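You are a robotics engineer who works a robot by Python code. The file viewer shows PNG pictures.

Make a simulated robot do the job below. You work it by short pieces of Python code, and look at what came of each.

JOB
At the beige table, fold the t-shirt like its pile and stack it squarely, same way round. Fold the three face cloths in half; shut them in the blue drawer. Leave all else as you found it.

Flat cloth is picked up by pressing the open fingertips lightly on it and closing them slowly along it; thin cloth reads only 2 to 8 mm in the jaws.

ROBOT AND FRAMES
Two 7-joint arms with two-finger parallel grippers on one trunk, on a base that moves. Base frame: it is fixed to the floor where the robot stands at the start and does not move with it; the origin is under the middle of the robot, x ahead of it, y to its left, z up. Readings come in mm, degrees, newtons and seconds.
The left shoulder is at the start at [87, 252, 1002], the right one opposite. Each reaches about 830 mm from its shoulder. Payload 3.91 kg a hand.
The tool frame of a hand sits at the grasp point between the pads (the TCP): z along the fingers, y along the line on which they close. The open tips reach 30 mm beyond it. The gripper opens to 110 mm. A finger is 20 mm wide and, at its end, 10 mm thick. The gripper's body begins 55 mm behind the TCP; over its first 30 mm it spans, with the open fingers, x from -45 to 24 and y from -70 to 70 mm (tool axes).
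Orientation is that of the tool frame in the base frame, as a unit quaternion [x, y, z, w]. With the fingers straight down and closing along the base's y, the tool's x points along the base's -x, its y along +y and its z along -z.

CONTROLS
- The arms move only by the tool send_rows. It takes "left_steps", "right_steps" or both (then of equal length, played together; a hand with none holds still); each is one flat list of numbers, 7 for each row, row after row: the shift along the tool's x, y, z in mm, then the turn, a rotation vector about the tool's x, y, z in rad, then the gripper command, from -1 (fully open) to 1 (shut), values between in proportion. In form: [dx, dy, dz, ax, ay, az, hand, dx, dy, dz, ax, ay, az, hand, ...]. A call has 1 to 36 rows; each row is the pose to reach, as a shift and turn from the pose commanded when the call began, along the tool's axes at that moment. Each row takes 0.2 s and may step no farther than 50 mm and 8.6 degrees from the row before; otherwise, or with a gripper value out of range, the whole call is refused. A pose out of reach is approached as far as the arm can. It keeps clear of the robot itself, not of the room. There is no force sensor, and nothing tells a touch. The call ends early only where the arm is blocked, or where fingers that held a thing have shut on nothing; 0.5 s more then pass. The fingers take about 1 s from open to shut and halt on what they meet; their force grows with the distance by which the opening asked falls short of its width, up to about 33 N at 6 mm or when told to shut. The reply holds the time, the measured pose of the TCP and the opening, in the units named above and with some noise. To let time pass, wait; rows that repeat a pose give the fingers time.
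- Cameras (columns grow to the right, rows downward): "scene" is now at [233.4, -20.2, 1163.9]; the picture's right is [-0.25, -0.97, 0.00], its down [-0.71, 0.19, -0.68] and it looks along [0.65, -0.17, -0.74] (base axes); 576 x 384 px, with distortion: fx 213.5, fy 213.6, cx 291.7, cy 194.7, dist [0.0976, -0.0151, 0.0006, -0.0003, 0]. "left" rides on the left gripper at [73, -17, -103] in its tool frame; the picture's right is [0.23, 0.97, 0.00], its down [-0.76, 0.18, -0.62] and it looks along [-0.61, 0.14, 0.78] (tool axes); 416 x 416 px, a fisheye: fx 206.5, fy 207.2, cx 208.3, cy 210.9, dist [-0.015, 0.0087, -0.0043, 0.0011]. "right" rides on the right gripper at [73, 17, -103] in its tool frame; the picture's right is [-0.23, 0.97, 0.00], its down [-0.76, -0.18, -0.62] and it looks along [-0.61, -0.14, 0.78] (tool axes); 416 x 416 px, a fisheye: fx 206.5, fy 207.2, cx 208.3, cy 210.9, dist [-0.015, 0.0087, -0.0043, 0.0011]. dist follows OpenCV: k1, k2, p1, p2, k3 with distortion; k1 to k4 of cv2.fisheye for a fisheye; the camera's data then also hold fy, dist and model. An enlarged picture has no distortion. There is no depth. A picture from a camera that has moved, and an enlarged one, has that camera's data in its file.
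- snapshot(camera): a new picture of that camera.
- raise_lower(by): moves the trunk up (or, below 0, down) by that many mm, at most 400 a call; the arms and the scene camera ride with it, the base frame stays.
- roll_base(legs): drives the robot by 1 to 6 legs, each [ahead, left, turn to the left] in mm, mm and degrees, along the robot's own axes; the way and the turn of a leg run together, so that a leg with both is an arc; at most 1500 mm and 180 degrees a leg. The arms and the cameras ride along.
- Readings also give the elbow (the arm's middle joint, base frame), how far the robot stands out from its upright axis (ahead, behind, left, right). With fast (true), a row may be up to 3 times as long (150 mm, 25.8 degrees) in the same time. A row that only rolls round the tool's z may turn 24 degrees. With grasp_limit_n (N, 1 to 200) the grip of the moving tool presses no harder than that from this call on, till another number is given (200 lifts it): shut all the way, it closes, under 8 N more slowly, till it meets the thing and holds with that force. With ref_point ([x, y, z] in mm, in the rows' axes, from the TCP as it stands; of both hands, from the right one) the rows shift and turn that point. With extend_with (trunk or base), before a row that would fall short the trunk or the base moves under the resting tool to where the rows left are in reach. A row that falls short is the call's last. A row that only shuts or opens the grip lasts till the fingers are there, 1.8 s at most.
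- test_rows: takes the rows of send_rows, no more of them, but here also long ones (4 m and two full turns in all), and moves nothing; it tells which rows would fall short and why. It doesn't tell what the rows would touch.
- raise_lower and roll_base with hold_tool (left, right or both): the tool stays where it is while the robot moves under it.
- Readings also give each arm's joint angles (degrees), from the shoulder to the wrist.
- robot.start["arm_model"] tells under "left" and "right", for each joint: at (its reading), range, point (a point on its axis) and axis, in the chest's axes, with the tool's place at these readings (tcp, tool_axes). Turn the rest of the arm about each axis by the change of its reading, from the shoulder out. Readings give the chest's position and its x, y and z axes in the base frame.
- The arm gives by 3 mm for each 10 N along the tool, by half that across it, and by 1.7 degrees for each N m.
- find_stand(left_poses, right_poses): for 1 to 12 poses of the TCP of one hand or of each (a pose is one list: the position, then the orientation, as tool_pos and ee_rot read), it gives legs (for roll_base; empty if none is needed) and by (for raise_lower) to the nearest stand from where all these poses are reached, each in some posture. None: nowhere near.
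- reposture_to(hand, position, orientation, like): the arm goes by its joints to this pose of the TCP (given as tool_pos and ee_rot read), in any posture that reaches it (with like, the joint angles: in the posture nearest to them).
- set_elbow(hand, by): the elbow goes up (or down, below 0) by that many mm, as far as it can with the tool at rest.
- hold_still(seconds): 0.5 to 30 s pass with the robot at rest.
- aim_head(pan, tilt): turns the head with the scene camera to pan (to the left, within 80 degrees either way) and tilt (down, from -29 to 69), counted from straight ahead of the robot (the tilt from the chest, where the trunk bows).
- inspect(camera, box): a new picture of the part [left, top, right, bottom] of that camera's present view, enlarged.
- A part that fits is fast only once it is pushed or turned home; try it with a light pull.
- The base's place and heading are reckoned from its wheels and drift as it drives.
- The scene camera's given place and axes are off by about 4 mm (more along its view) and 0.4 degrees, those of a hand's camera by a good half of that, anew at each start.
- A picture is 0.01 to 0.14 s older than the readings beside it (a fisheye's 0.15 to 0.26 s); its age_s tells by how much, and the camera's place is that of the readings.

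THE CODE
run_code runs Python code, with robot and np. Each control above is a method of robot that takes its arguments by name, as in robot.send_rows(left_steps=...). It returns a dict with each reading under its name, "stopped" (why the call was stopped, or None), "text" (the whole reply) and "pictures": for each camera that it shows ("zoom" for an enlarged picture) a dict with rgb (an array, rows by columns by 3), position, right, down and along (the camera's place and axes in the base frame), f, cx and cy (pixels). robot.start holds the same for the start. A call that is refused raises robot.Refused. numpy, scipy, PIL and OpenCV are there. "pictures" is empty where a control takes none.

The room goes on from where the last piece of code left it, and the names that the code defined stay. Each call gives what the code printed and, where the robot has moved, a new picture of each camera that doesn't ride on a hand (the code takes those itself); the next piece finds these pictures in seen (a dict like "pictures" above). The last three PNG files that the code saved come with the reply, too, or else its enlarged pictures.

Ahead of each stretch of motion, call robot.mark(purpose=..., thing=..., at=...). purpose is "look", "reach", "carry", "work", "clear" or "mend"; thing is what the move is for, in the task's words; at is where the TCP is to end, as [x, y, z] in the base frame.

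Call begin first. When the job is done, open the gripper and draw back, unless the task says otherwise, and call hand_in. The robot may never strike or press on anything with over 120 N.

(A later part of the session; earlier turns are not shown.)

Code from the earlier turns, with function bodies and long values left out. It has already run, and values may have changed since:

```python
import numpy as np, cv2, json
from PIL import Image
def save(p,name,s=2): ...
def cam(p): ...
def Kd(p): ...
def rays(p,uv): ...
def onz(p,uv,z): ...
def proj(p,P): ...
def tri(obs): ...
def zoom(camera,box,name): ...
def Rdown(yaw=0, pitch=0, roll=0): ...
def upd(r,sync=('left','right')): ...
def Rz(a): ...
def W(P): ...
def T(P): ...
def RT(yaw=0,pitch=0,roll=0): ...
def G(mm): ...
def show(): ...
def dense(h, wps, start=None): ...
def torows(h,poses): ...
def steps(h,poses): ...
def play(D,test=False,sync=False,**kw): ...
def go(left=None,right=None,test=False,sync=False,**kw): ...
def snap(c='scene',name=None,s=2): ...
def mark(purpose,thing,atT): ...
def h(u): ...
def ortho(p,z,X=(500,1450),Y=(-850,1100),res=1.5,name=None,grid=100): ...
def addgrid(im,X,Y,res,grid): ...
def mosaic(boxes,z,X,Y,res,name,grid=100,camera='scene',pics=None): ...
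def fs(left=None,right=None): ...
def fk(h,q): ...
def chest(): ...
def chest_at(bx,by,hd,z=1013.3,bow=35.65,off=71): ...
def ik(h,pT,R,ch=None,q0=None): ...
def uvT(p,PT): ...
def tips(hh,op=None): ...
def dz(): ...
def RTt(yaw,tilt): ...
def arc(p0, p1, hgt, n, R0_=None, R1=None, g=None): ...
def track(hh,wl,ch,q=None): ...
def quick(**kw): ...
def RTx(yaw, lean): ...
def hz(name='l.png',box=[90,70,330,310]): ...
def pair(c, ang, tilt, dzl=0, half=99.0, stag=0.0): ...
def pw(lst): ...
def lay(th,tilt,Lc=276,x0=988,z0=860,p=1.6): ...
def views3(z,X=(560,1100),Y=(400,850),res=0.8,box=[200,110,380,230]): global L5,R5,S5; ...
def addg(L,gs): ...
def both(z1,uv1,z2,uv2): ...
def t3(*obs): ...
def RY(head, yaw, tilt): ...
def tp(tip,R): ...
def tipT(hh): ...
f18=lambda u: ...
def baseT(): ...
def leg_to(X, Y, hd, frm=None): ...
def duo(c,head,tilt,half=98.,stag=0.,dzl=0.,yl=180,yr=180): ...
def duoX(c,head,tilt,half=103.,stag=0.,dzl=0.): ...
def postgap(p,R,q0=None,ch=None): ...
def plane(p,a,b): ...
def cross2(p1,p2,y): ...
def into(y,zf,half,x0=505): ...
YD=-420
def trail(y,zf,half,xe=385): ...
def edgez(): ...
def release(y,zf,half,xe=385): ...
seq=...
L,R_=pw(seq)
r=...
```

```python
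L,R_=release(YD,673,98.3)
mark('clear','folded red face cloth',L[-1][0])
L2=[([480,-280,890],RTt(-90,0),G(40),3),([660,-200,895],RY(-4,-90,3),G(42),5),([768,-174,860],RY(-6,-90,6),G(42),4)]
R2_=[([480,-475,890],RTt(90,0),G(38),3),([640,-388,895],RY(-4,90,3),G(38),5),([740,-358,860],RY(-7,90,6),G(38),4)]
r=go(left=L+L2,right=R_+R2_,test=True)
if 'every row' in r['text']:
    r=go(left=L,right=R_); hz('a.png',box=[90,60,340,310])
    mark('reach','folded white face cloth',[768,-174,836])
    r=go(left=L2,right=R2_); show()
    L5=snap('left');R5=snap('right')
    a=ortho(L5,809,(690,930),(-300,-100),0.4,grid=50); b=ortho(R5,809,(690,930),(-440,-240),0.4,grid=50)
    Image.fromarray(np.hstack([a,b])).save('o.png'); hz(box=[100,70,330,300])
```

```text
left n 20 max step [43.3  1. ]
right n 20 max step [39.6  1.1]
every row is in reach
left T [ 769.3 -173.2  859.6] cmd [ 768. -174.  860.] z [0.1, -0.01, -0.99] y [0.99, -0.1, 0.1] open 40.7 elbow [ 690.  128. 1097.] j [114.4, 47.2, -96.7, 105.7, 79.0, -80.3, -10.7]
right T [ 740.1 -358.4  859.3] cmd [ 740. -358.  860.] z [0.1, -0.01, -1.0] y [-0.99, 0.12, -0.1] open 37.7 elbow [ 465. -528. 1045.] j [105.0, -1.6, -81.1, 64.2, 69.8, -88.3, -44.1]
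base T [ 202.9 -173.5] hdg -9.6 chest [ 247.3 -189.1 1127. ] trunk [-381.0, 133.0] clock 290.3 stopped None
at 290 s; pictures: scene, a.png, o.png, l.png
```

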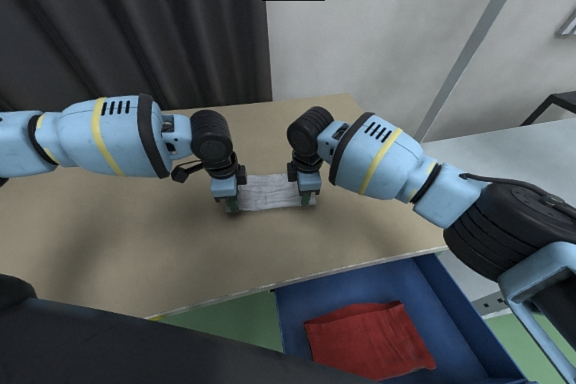

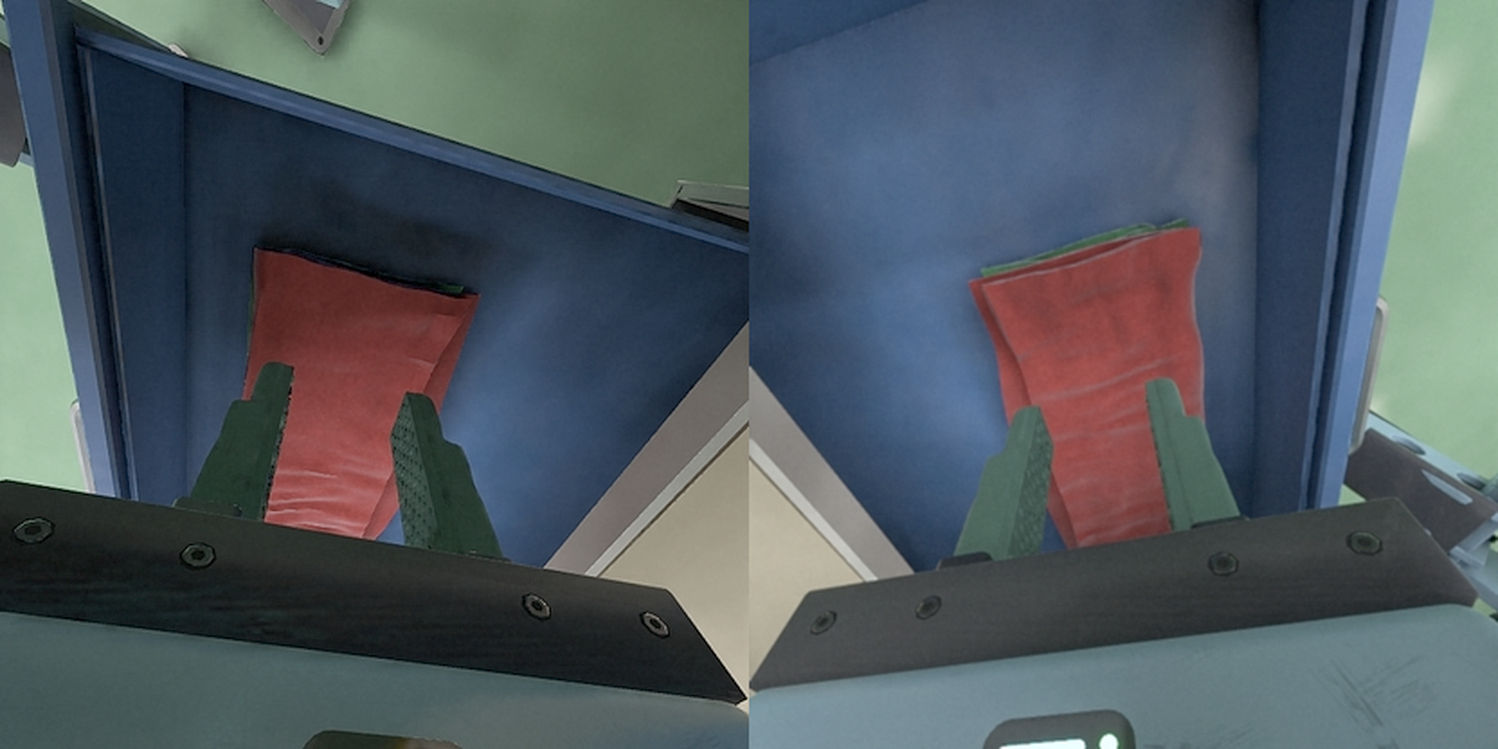

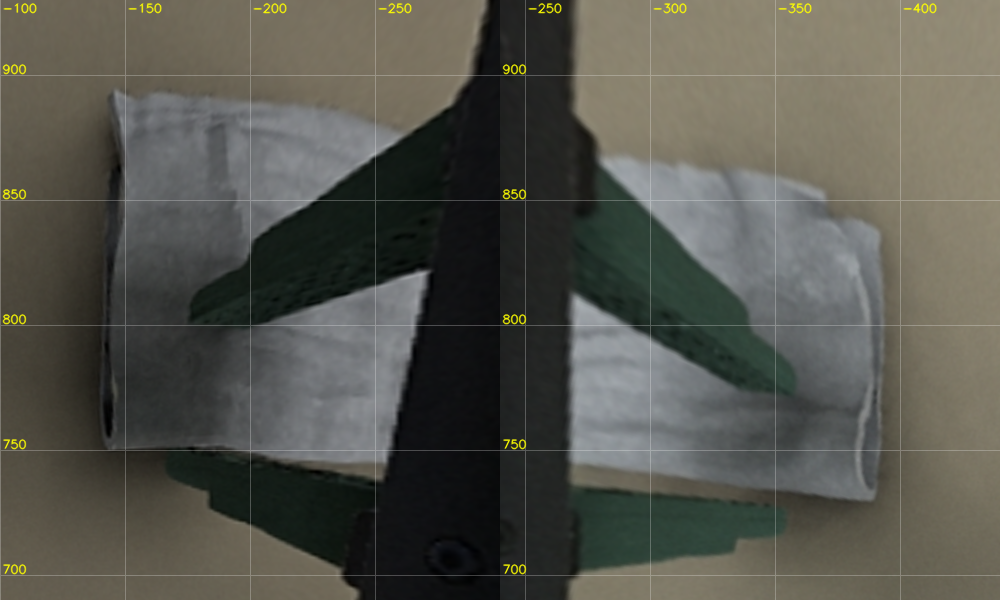

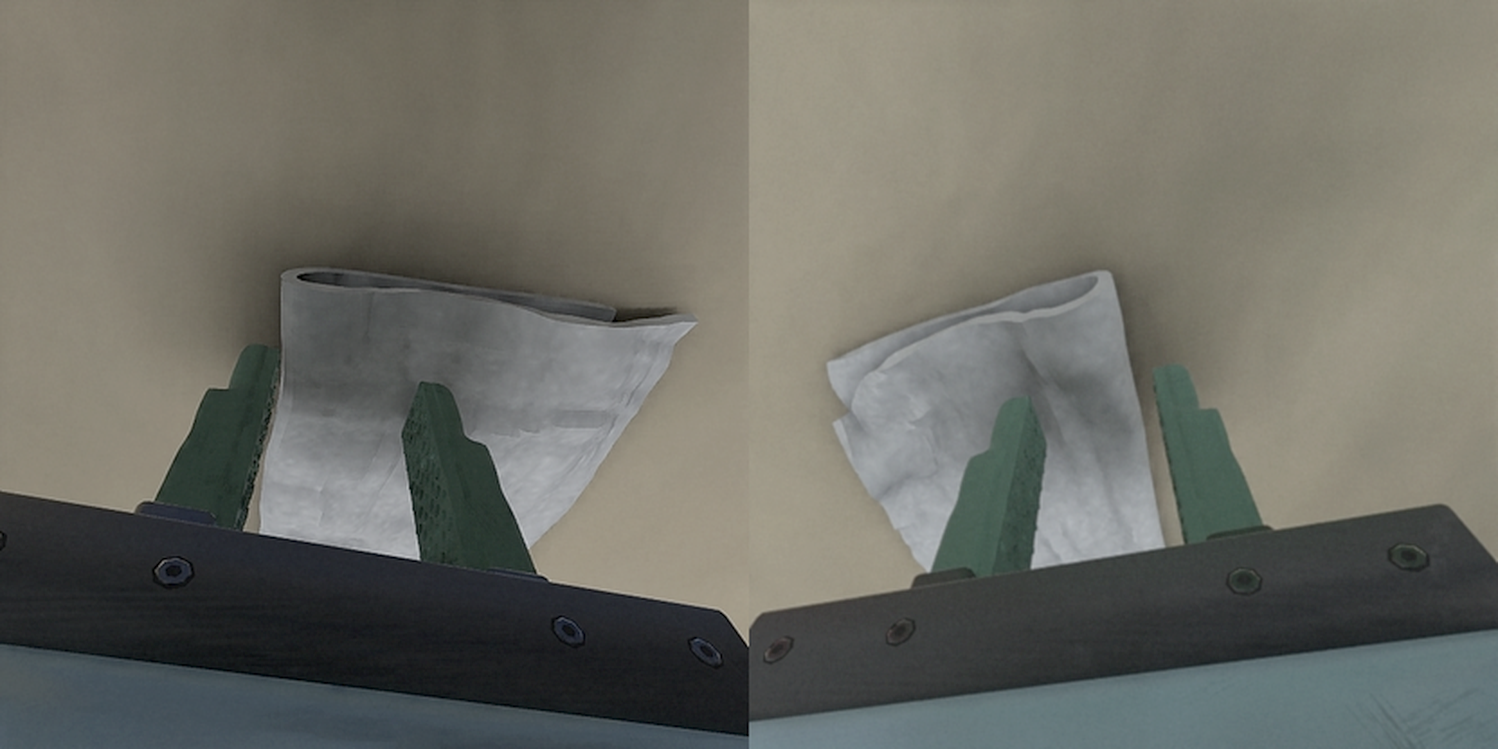

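```python
r=go(left=[([765,-172,846],None,G(45),2),([765,-172,833],None,G(45),2)],right=[([745,-358,845],None,None,2),([745,-358,831.5],None,None,2)]); print(dz())
r=go(left=[([756,-171,833.5],None,1,9),(None,None,1,1)],right=[([746,-358,832],None,1,9),(None,None,1,1)]); print(dz(),r['stopped'])
hz(box=[100,70,330,300])
```

```text
{'left': ([764.7, -171.9, 836.3], [-0.3, 0.1, 3.3], 43.7), 'right': ([745.3, -358.4, 835.7], [0.3, -0.4, 4.2], 37.4)}
{'left': ([758.5, -172.2, 837.6], [2.5, -1.2, 4.1], 9.5), 'right': ([748.6, -358.3, 836.4], [2.6, -0.3, 4.4], 7.4)} None
at 299 s; pictures: scene, l.png
```

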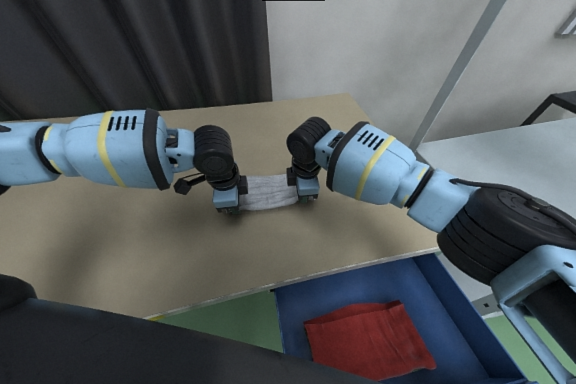

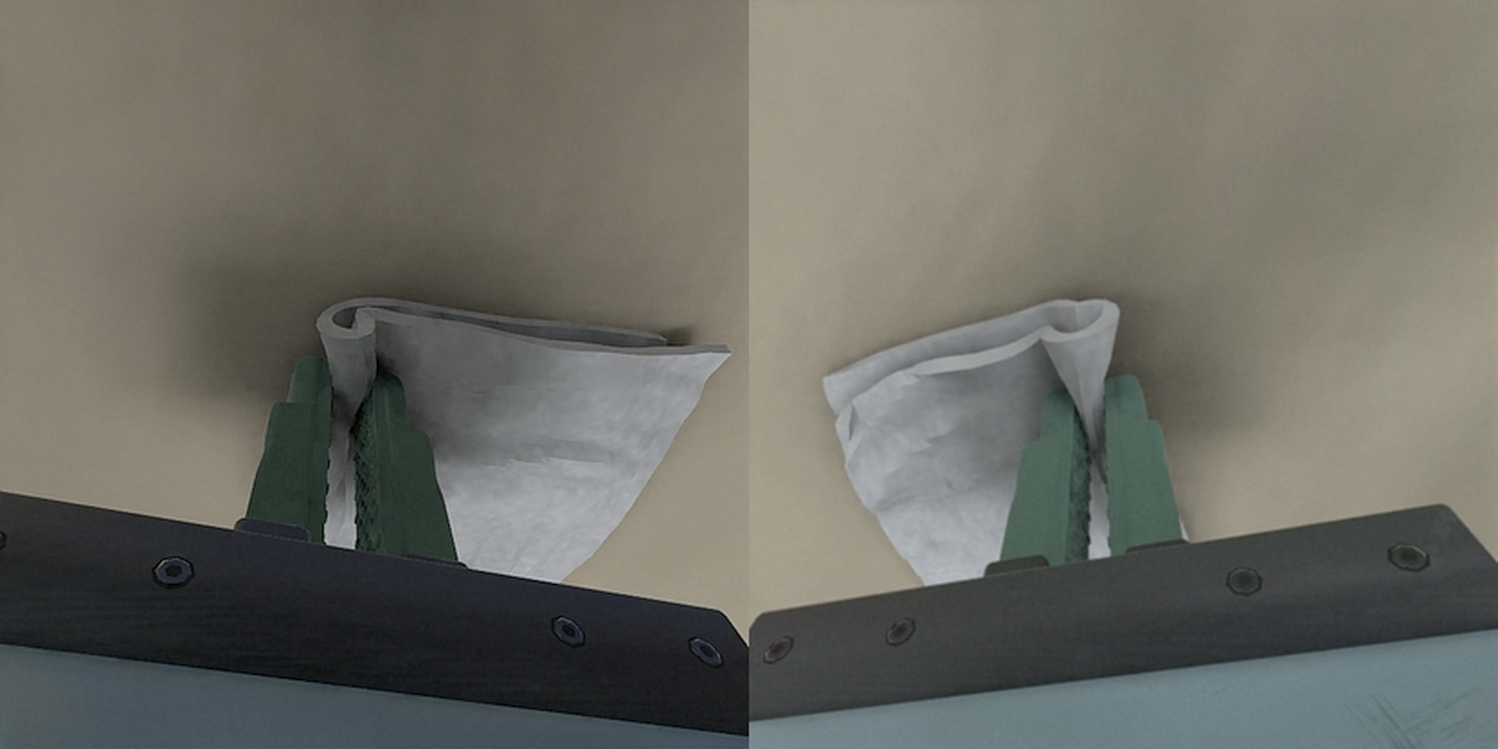

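```python
HW=93.4
seq=[(duoX([755,-265,822],-3.2,6,HW),2),(duoX([748,-275,895],-3,4,HW),3),(duoX([670,-325,935],-2,2,HW),4),(duoX([540,-408,925],0,0,HW),5),(duoX([522,YD,865],0,0,HW),3),(duoX([522,YD,828],0,0,HW),3)]
L,R_=pw(seq+trail(YD,686,HW)); r=go(left=L,right=R_,test=True)
if 'every row' in r['text']:
    mark('carry','folded white face cloth into the drawer',L[-1][0])
    L,R_=pw(seq); r=go(left=L,right=R_); print(dz(),r['stopped']); hz(box=[120,80,300,260]); Zs=zoom('scene',[270,220,450,340],'z1.png')
```

```text
left n 31 max step [37.3  1.4]
right n 31 max step [35.9  1.9]
every row is in reach
{'left': ([522.4, -326.6, 857.7], [0.4, -0.0, -0.3], 7.4), 'right': ([522.4, -513.8, 858.1], [0.4, -0.4, 0.1], 7.2)} None
at 304 s; pictures: scene, l.png, z1.png
```

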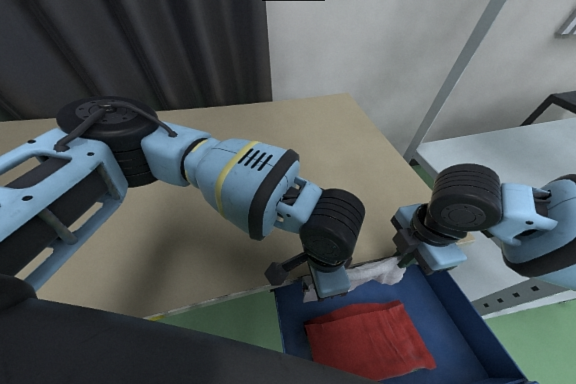

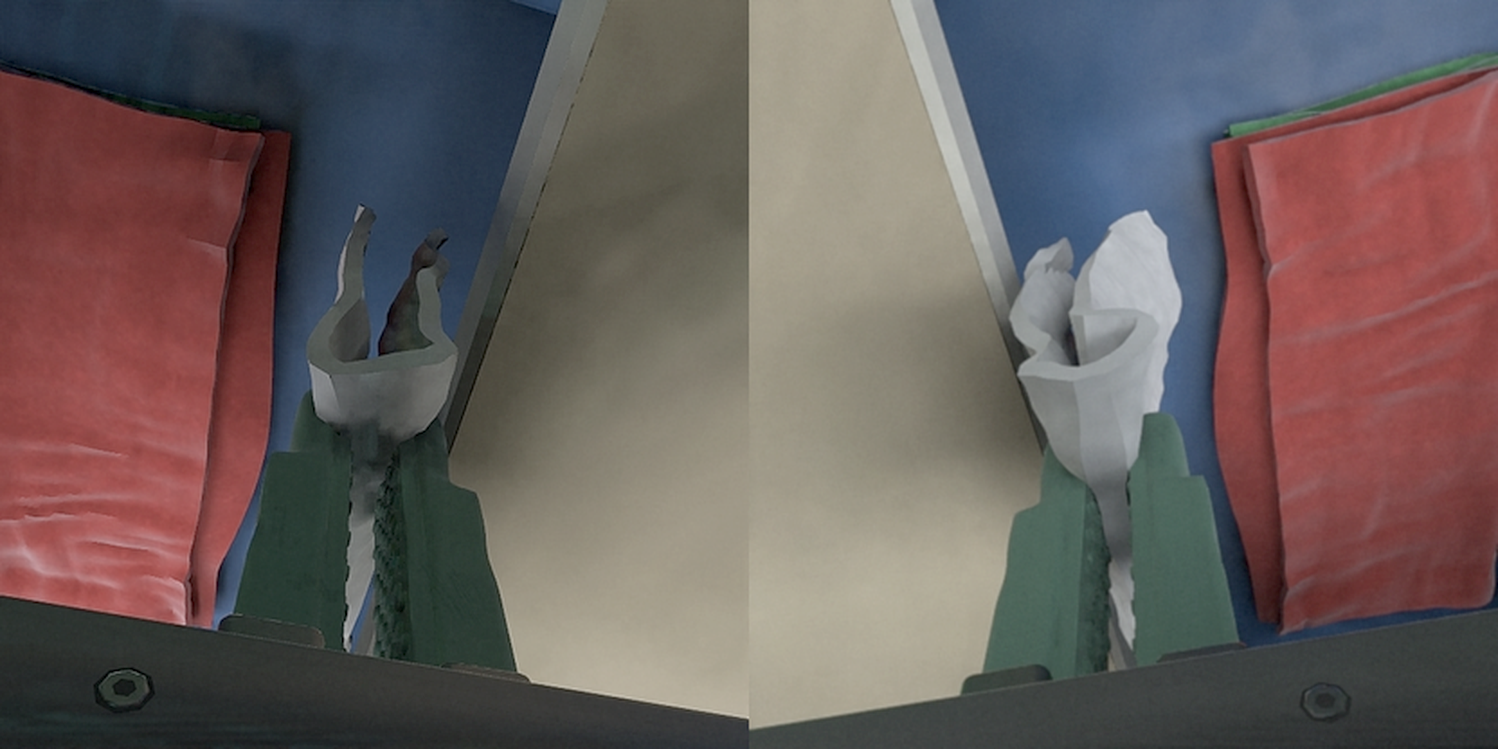

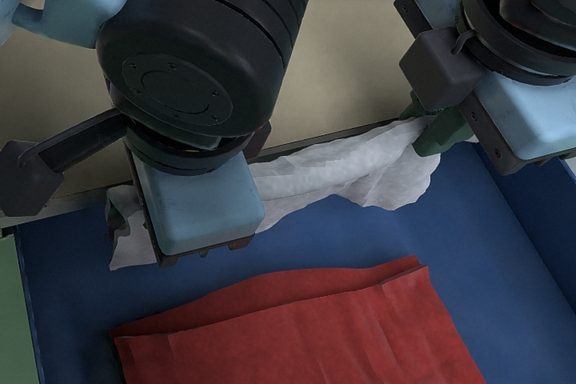

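```python
M=mosaic([[290,280,446,384]],680,(330,530),(-580,-260),0.35,'o.png',grid=25)
```

```text
at 305 s; pictures: o.png
```

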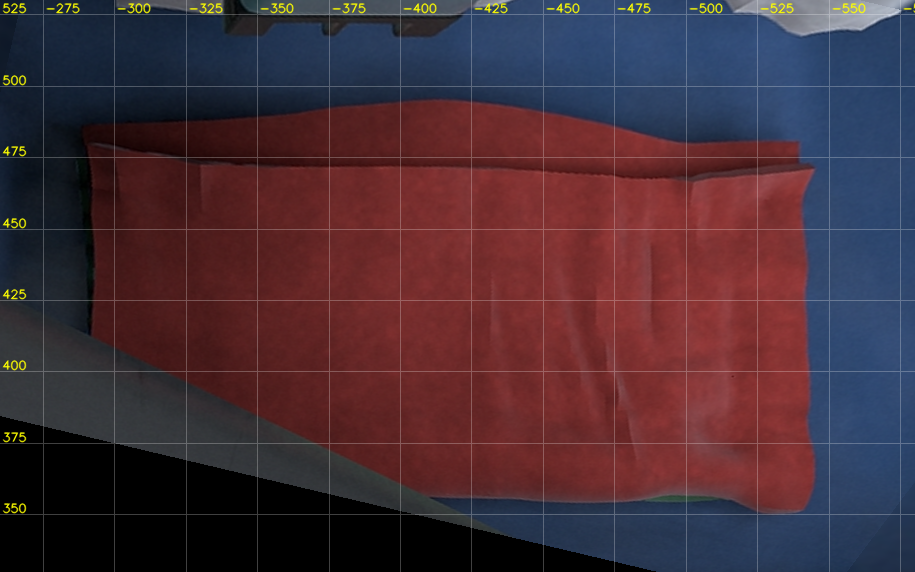

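```python
L,R_=pw(trail(YD,688,HW)); r=go(left=L,right=R_); print(dz(),r['stopped']); edgez()
```

```text
{'left': ([384.5, -327.1, 742.6], [-0.5, -0.5, 0.6], 7.4), 'right': ([384.9, -514.3, 742.3], [-0.1, -0.9, 0.3], 7.2)} None
at 308 s; pictures: scene, l.png
```

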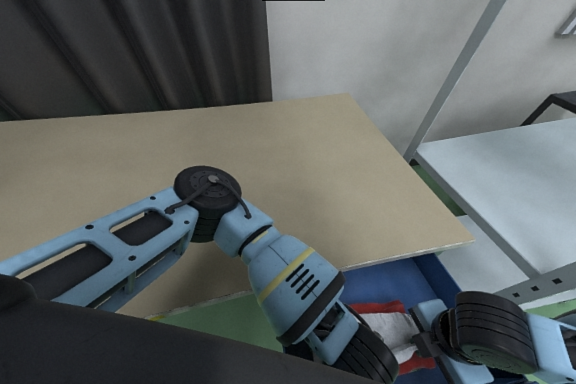

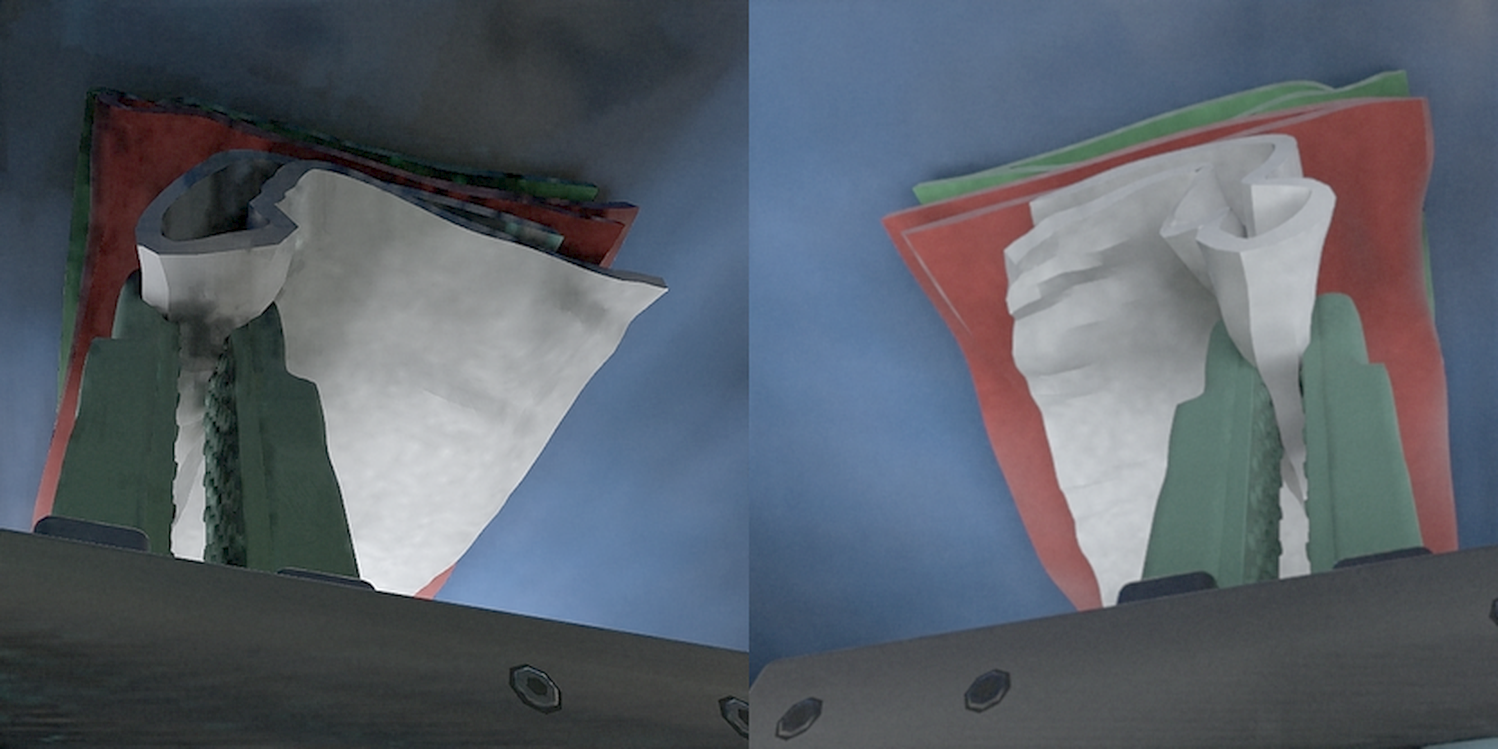

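```python
L,R_=release(YD,686,HW)
mark('clear','folded white face cloth',L[-1][0])
r=go(left=L,right=R_); print(dz(),r['stopped'])
ZL=robot.inspect(camera='left',box=[150,110,300,260])['pictures']['zoom'];ZR=robot.inspect(camera='right',box=[130,110,280,260])['pictures']['zoom']
Image.fromarray(np.hstack([ZL['rgb'],ZR['rgb']])).resize((1498,749),Image.LANCZOS).point(lambda v:min(255,int(255*(v/255)**0.7))).save('l.png')
Image.fromarray(np.hstack([ortho(ZL,692,(330,530),(-460,-260),0.35,grid=25),ortho(ZR,692,(330,530),(-580,-380),0.35,grid=25)])).point(lambda v:min(255,int(255*(v/255)**0.7))).save('o.png')
```

```text
{'left': ([409.8, -321.7, 836.2], [-0.2, -0.1, 0.2], 37.4), 'right': ([410.0, -508.7, 836.1], [0.0, -0.3, 0.1], 38.2)} None
at 310 s; pictures: scene, l.png, o.png
```

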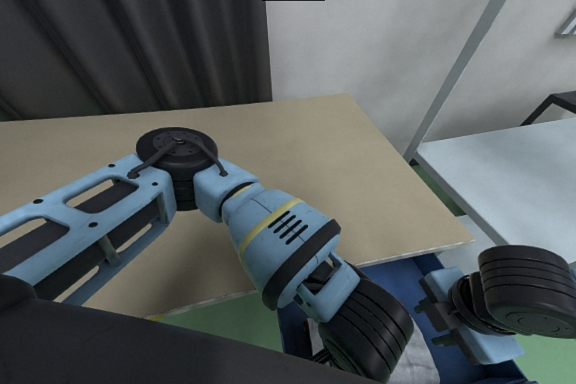

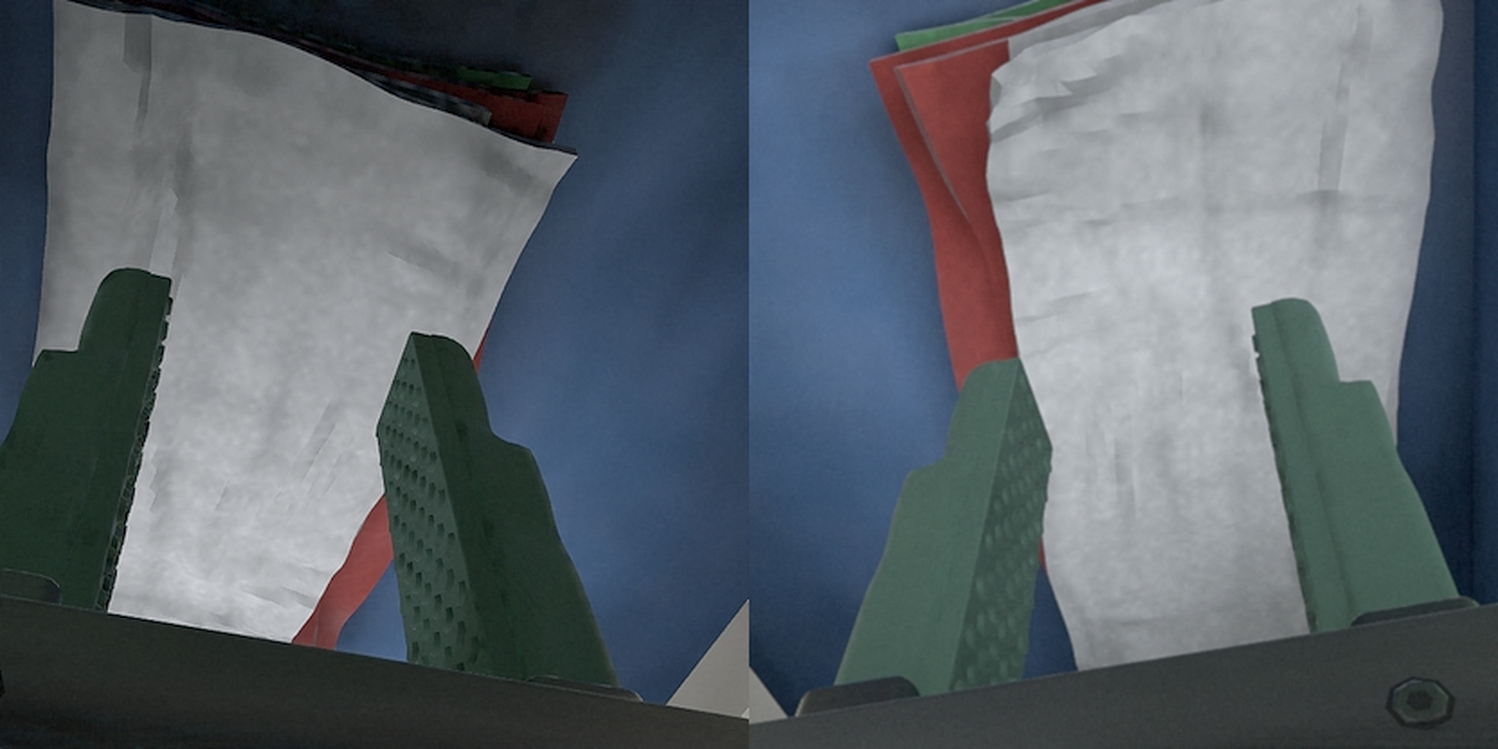

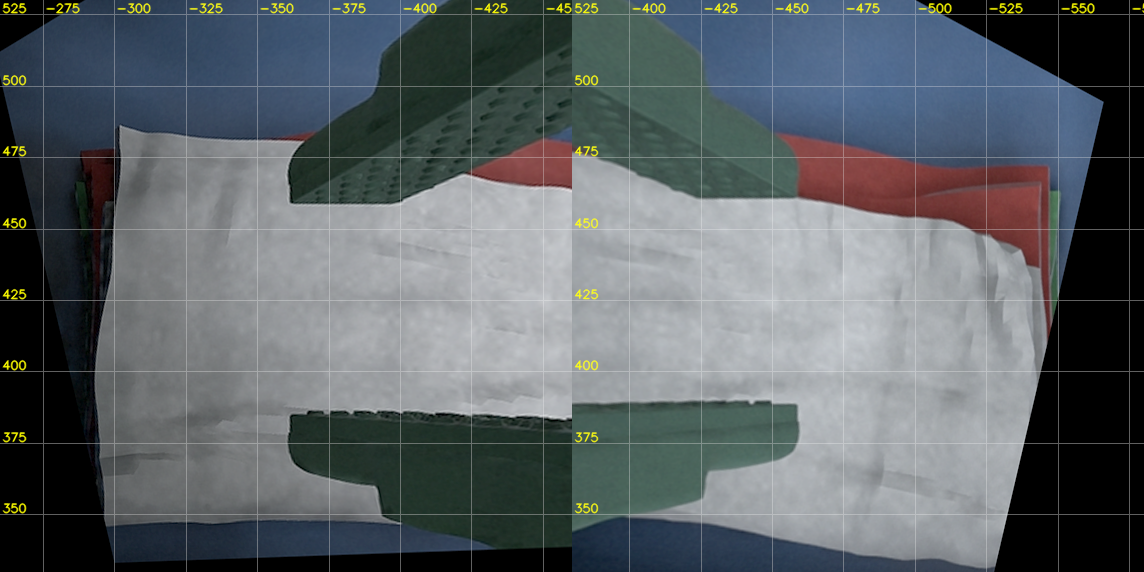

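```python
ZL0=ZL; Mred=M
RC=RTt(-90,8)
mark('mend','white face cloth: left top corner',tp([470,-325,684],RC))
r=go(left=[(tp([468,-325,728],RC),RC,G(40),4)]); print(dz(),r['stopped'])
ZL1=robot.inspect(camera='left',box=[120,100,290,270])['pictures']['zoom']
def big(p,s=2,g=0.6): return np.array(Image.fromarray(p['rgb']).resize((p['rgb'].shape[1]*s,p['rgb'].shape[0]*s),Image.LANCZOS).point(lambda v:min(255,int(255*(v/255)**g))))
Image.fromarray(np.hstack([big(ZL0),big(ZL1)])).save('l.png')
```

```text
{'left': ([464.0, -325.3, 757.8], [0.2, -0.3, 0.1], 40.6), 'right': ([410.2, -508.5, 836.2], [0.2, -0.1, 0.2], 38.2)} None
at 311 s; pictures: scene, l.png
```

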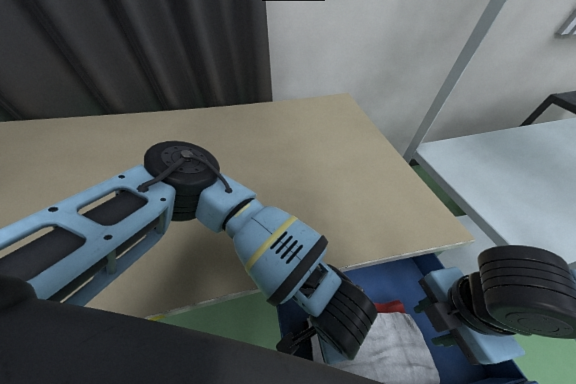

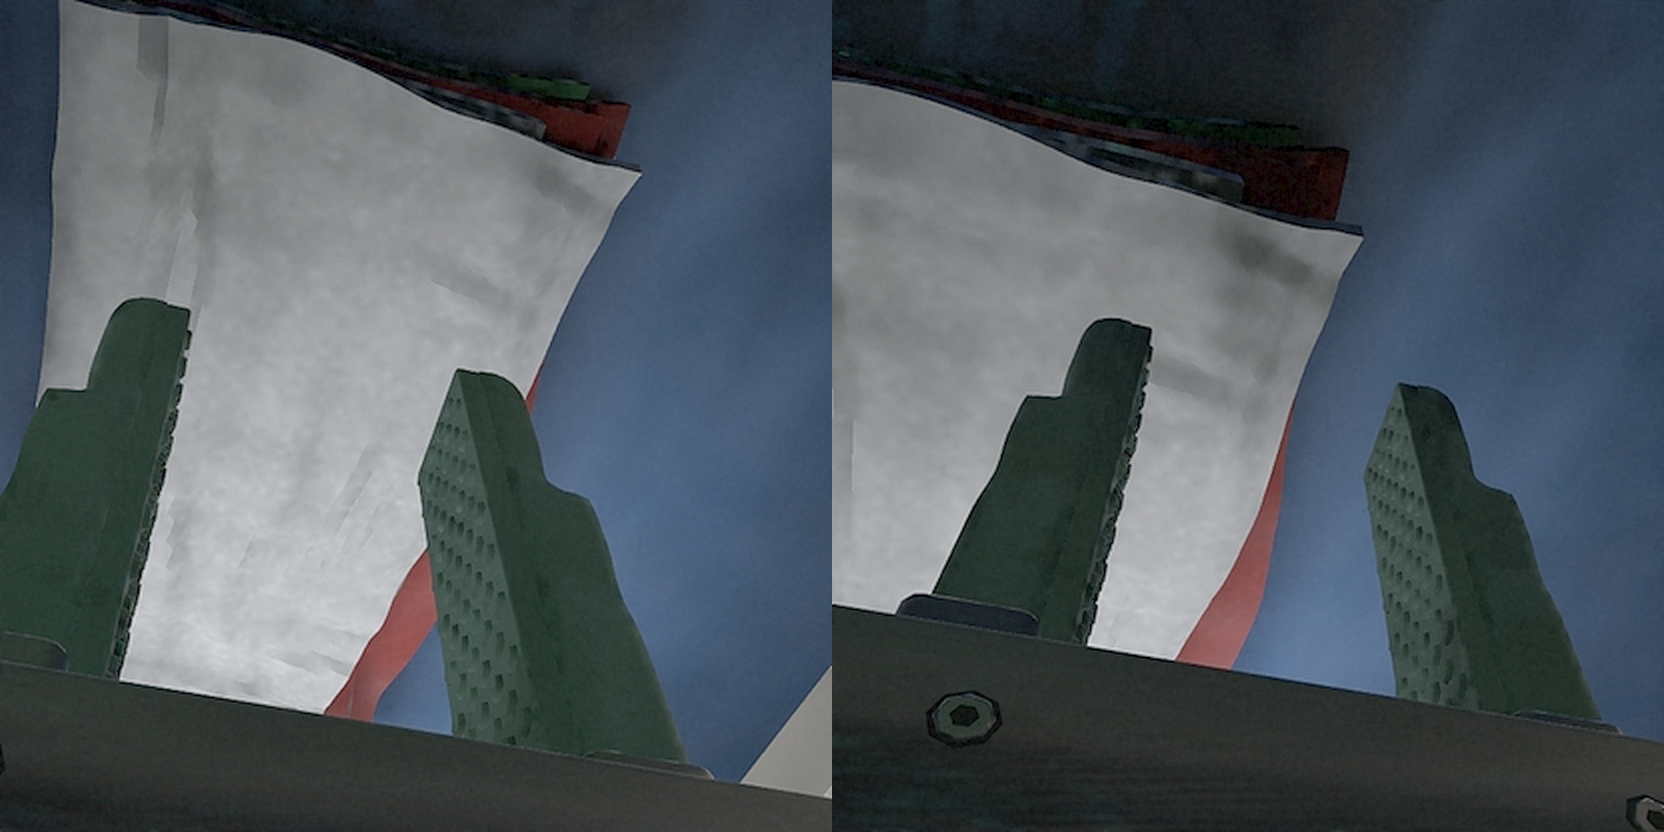

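```python
for nm,a,b in(('white top',(641,173),(531,237)),('white bottom',(545,123),(412,180)),('red bottom',(629,104),(516,150)),('green',(590,86),(468,130))):
    print(nm,t3((ZL0,h(a)),(ZL1,h(b))))
print(T(ZL0['position']),T(ZL1['position']))
Image.fromarray(np.hstack([cv2.resize(big(ZL0,2,0.45)[40:280,420:700],None,fx=2.6,fy=2.6,interpolation=cv2.INTER_CUBIC),cv2.resize(big(ZL1,2,0.45)[80:320,300:580],None,fx=2.6,fy=2.6,interpolation=cv2.INTER_CUBIC)])).save('l.png')
```

```text
white top ([489.4, -303.5, 685.3], [0.7, 0.7])
white bottom ([465.3, -300.8, 671.1], [0.6, 0.6])
red bottom ([491.5, -295.1, 650.0], [0.7, 0.7])
green ([479.9, -293.7, 647.9], [0.6, 0.6])
[ 393.2 -248.8  939.9] [ 432.9 -252.4  857.9]
at 311 s; pictures: l.png
```

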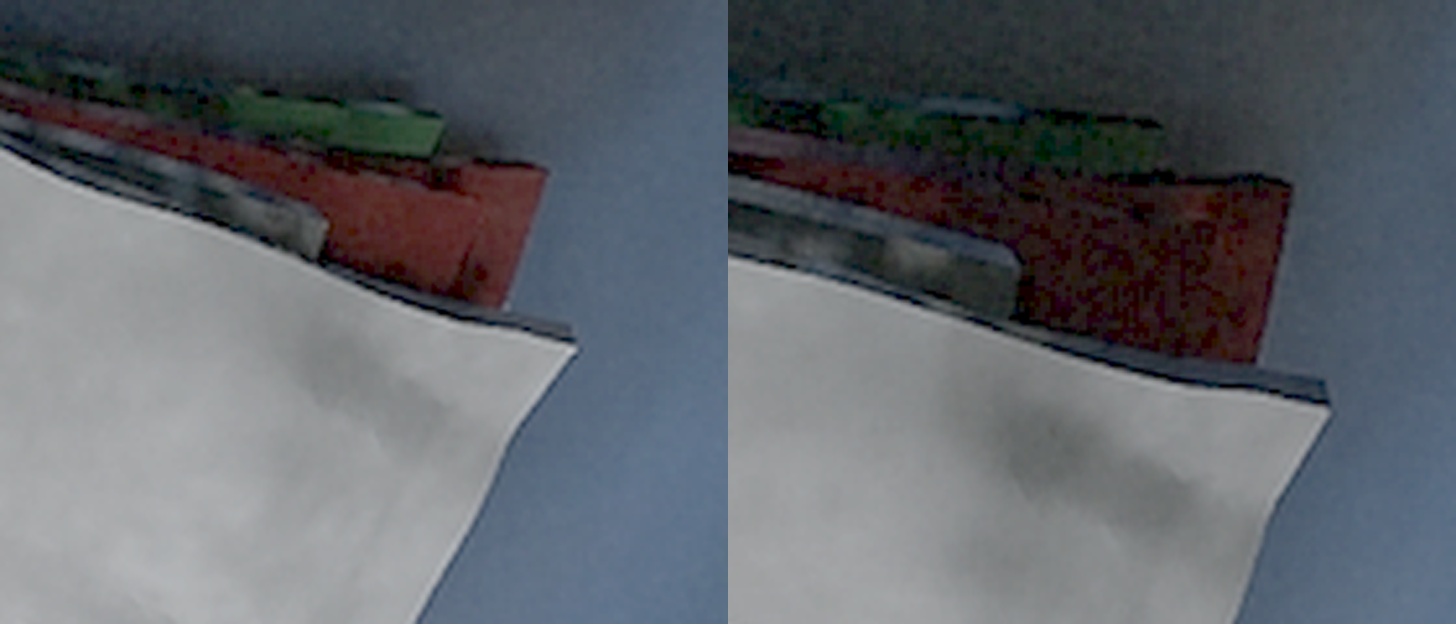

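```python
r=go(left=[(tp([475,-320,700],RC),RC,G(33),2),(tp([475,-320,683],RC),RC,G(33),2)]); print(dz(),r['stopped'],tipT('left'))
ZL2=robot.inspect(camera='left',box=[140,110,280,250])['pictures']['zoom']
Image.fromarray(big(ZL2,2,0.5)).save('l.png')
```

```text
{'left': ([470.8, -319.8, 713.4], [0.0, 0.2, 0.7], 33.4), 'right': ([410.1, -508.4, 835.9], [0.1, -0.0, -0.1], 38.2)} None [ 474.9 -319.8  683.7]
at 312 s; pictures: scene, l.png
```

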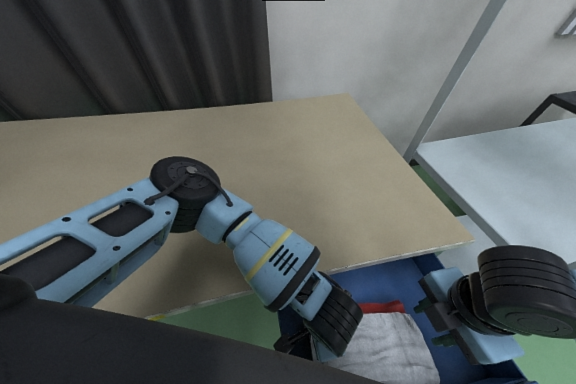

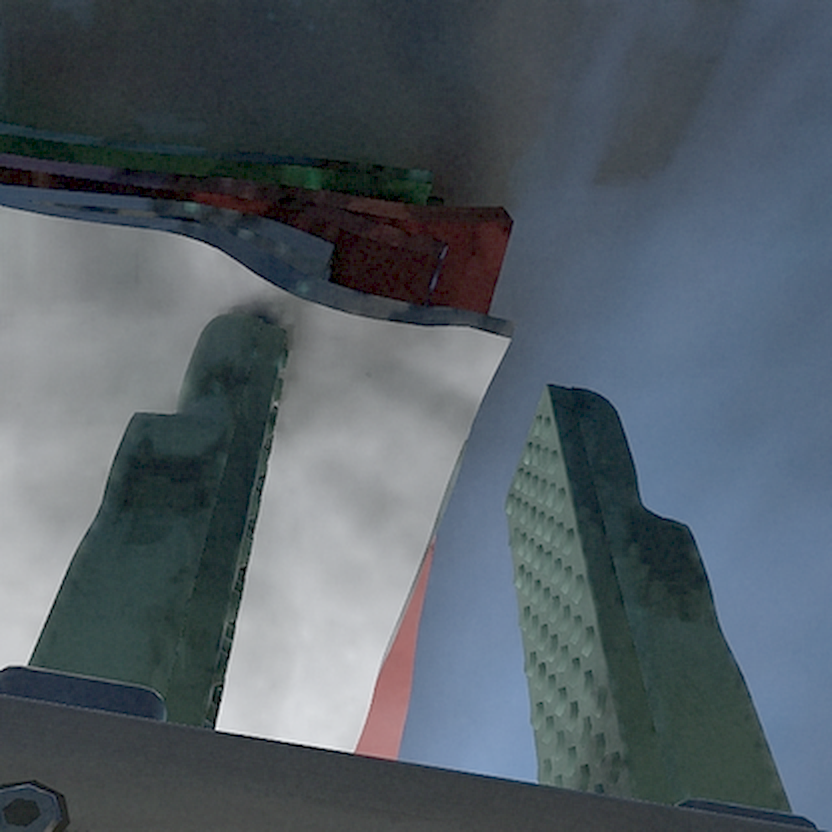

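```python
show()
print(tipT('left'), tipT('right'))
p1=snap('left','l.png')
p2=snap('scene','s.png')
p3=snap('right','r.png')
```

```text
left T [ 470.8 -319.8  713.4] cmd [ 470.8 -320.   712.7] z [0.14, 0.0, -0.99] y [0.99, 0.0, 0.14] open 33.4 elbow [ 651. -117. 1011.] j [102.0, 2.0, -116.4, 109.3, 59.3, -77.8, 52.2]
right T [ 410.1 -508.4  835.9] cmd [ 410.  -508.4  836. ] z [-0.0, 0.0, -1.0] y [-1.0, -0.0, 0.0] open 38.2 elbow [ 211. -744. 1037.] j [94.0, 57.6, -84.2, 138.5, 70.4, -89.9, -35.1]
base T [ 202.9 -173.5] hdg -9.6 chest [ 247.2 -189.  1127.3] trunk [-381.0, 133.0] clock 312.4 stopped None
[ 474.9 -319.8  683.7] [ 410.  -508.4  805.9]
at 312 s; pictures: l.png, s.png, r.png
```

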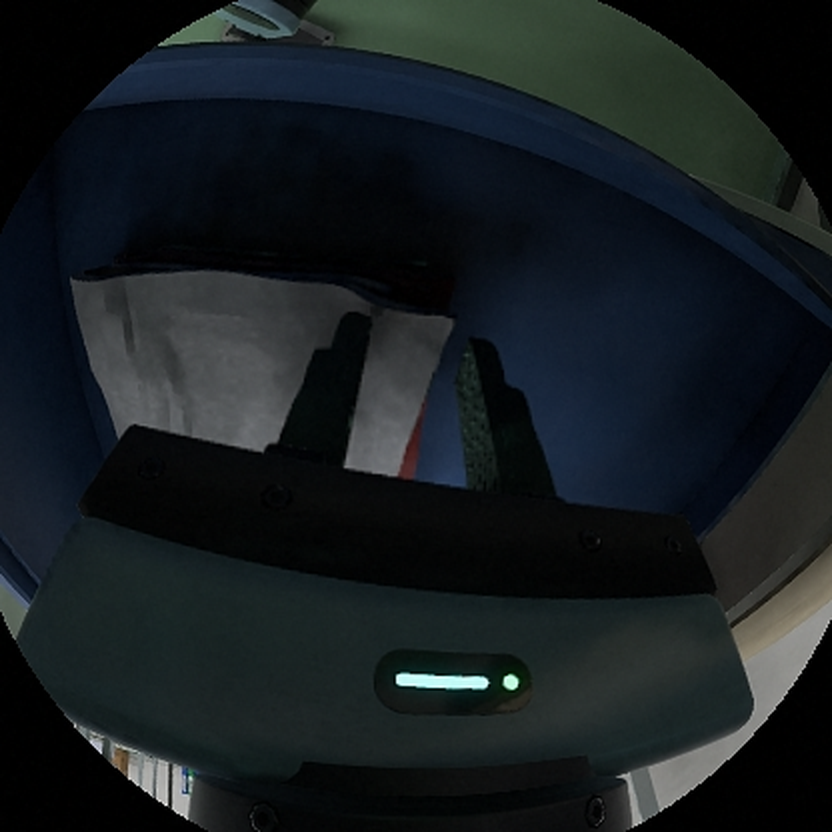

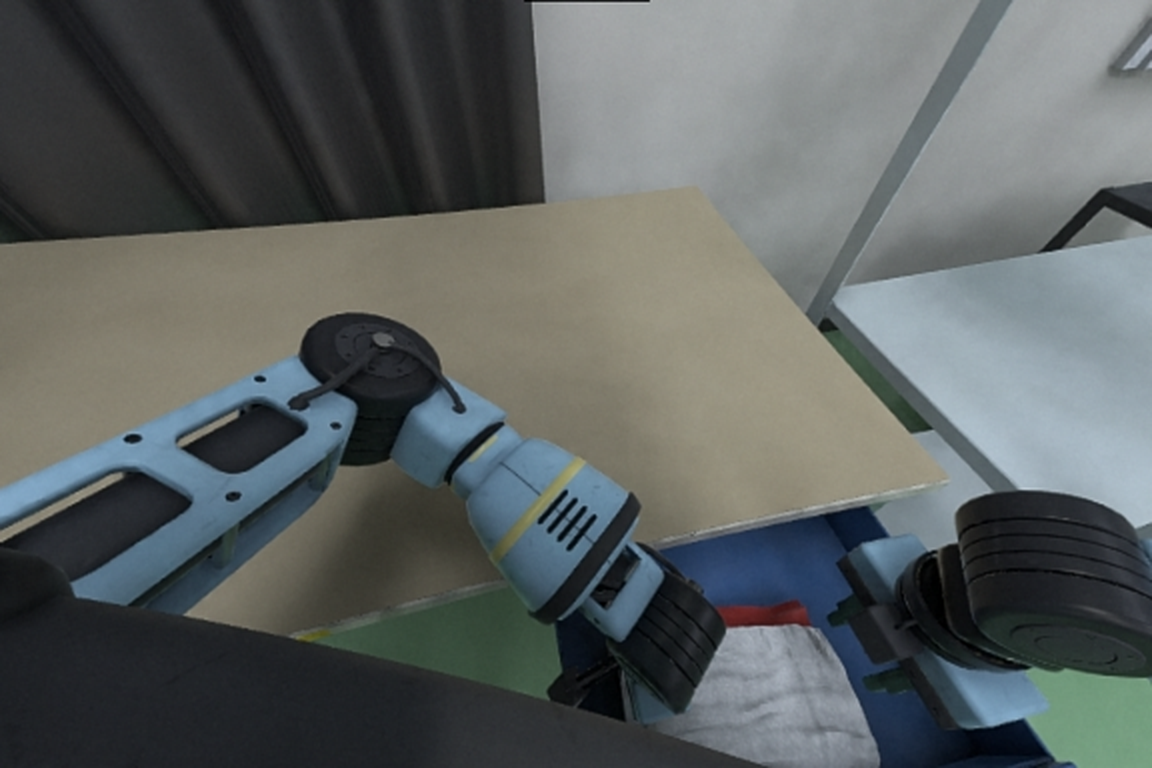

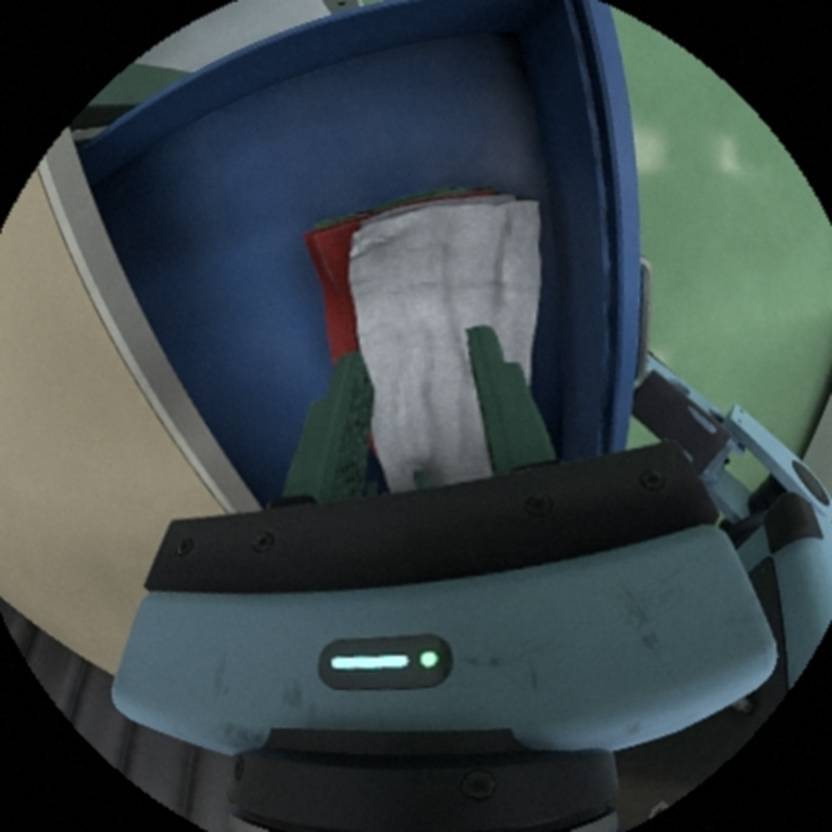

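```python
print(RC.as_matrix() if hasattr(RC,'as_matrix') else RC)
z=robot.inspect(camera='left',box=[130,110,290,270])['pictures']['zoom']
from PIL import Image
a=z['rgb'].astype(float)/255
Image.fromarray((np.clip(a**0.55,0,1)*255).astype(np.uint8)).resize((900,900)).save('l.png')
print(z['rgb'].shape)
```

```text
[[-0.3  1.   0.1]
 [ 1.   0.3  0. ]
 [-0.   0.1 -1. ]]
(416, 416, 3)
at 312 s; pictures: l.png
```

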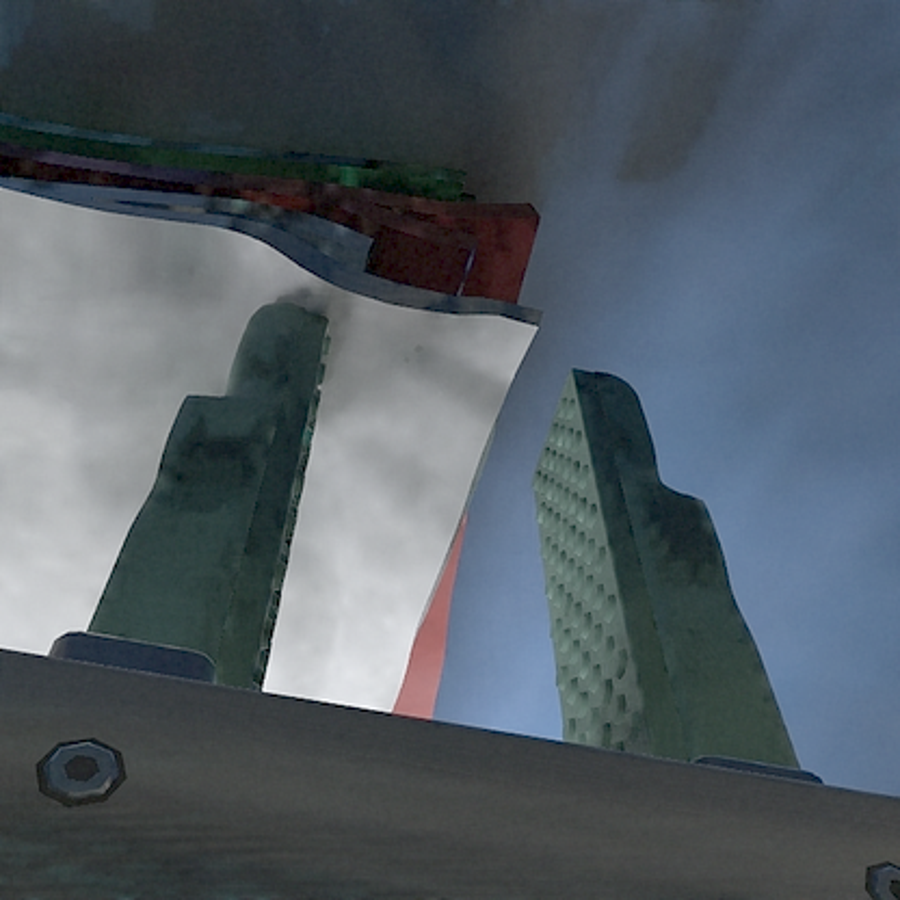

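```python
mark('mend','white face cloth',list(tp([461,-320,686],RC)))
r=go(left=[(tp([461,-320,686],RC),None,1,7),(None,None,1,1)])
show()
def gz(cam,box,name,g=0.55,s=900):
    z=robot.inspect(camera=cam,box=box)['pictures']['zoom']
    a=z['rgb'].astype(float)/255
    Image.fromarray((np.clip(a**g,0,1)*255).astype(np.uint8)).resize((s,int(s*a.shape[0]/a.shape[1]))).save(name)
    return z
zl=gz('left',[110,100,290,280],'l.png')
zr=gz('right',[130,80,310,260],'r.png',0.8)
```

```text
left T [ 456.3 -320.4  716.2] cmd [ 456.8 -320.   715.7] z [0.14, 0.0, -0.99] y [0.99, 0.0, 0.14] open 2.8 elbow [ 645. -125. 1008.] j [101.4, 0.5, -116.1, 110.2, 59.1, -79.3, 54.2]
right T [ 410.1 -508.5  835.9] cmd [ 410.  -508.4  836. ] z [-0.0, 0.0, -1.0] y [-1.0, -0.0, 0.0] open 38.2 elbow [ 211. -744. 1037.] j [94.0, 57.6, -84.2, 138.5, 70.4, -89.9, -35.1]
base T [ 202.9 -173.5] hdg -9.6 chest [ 247.3 -189.1 1127.2] trunk [-381.0, 133.0] clock 314.6 stopped None
at 315 s; pictures: scene, l.png, r.png
```

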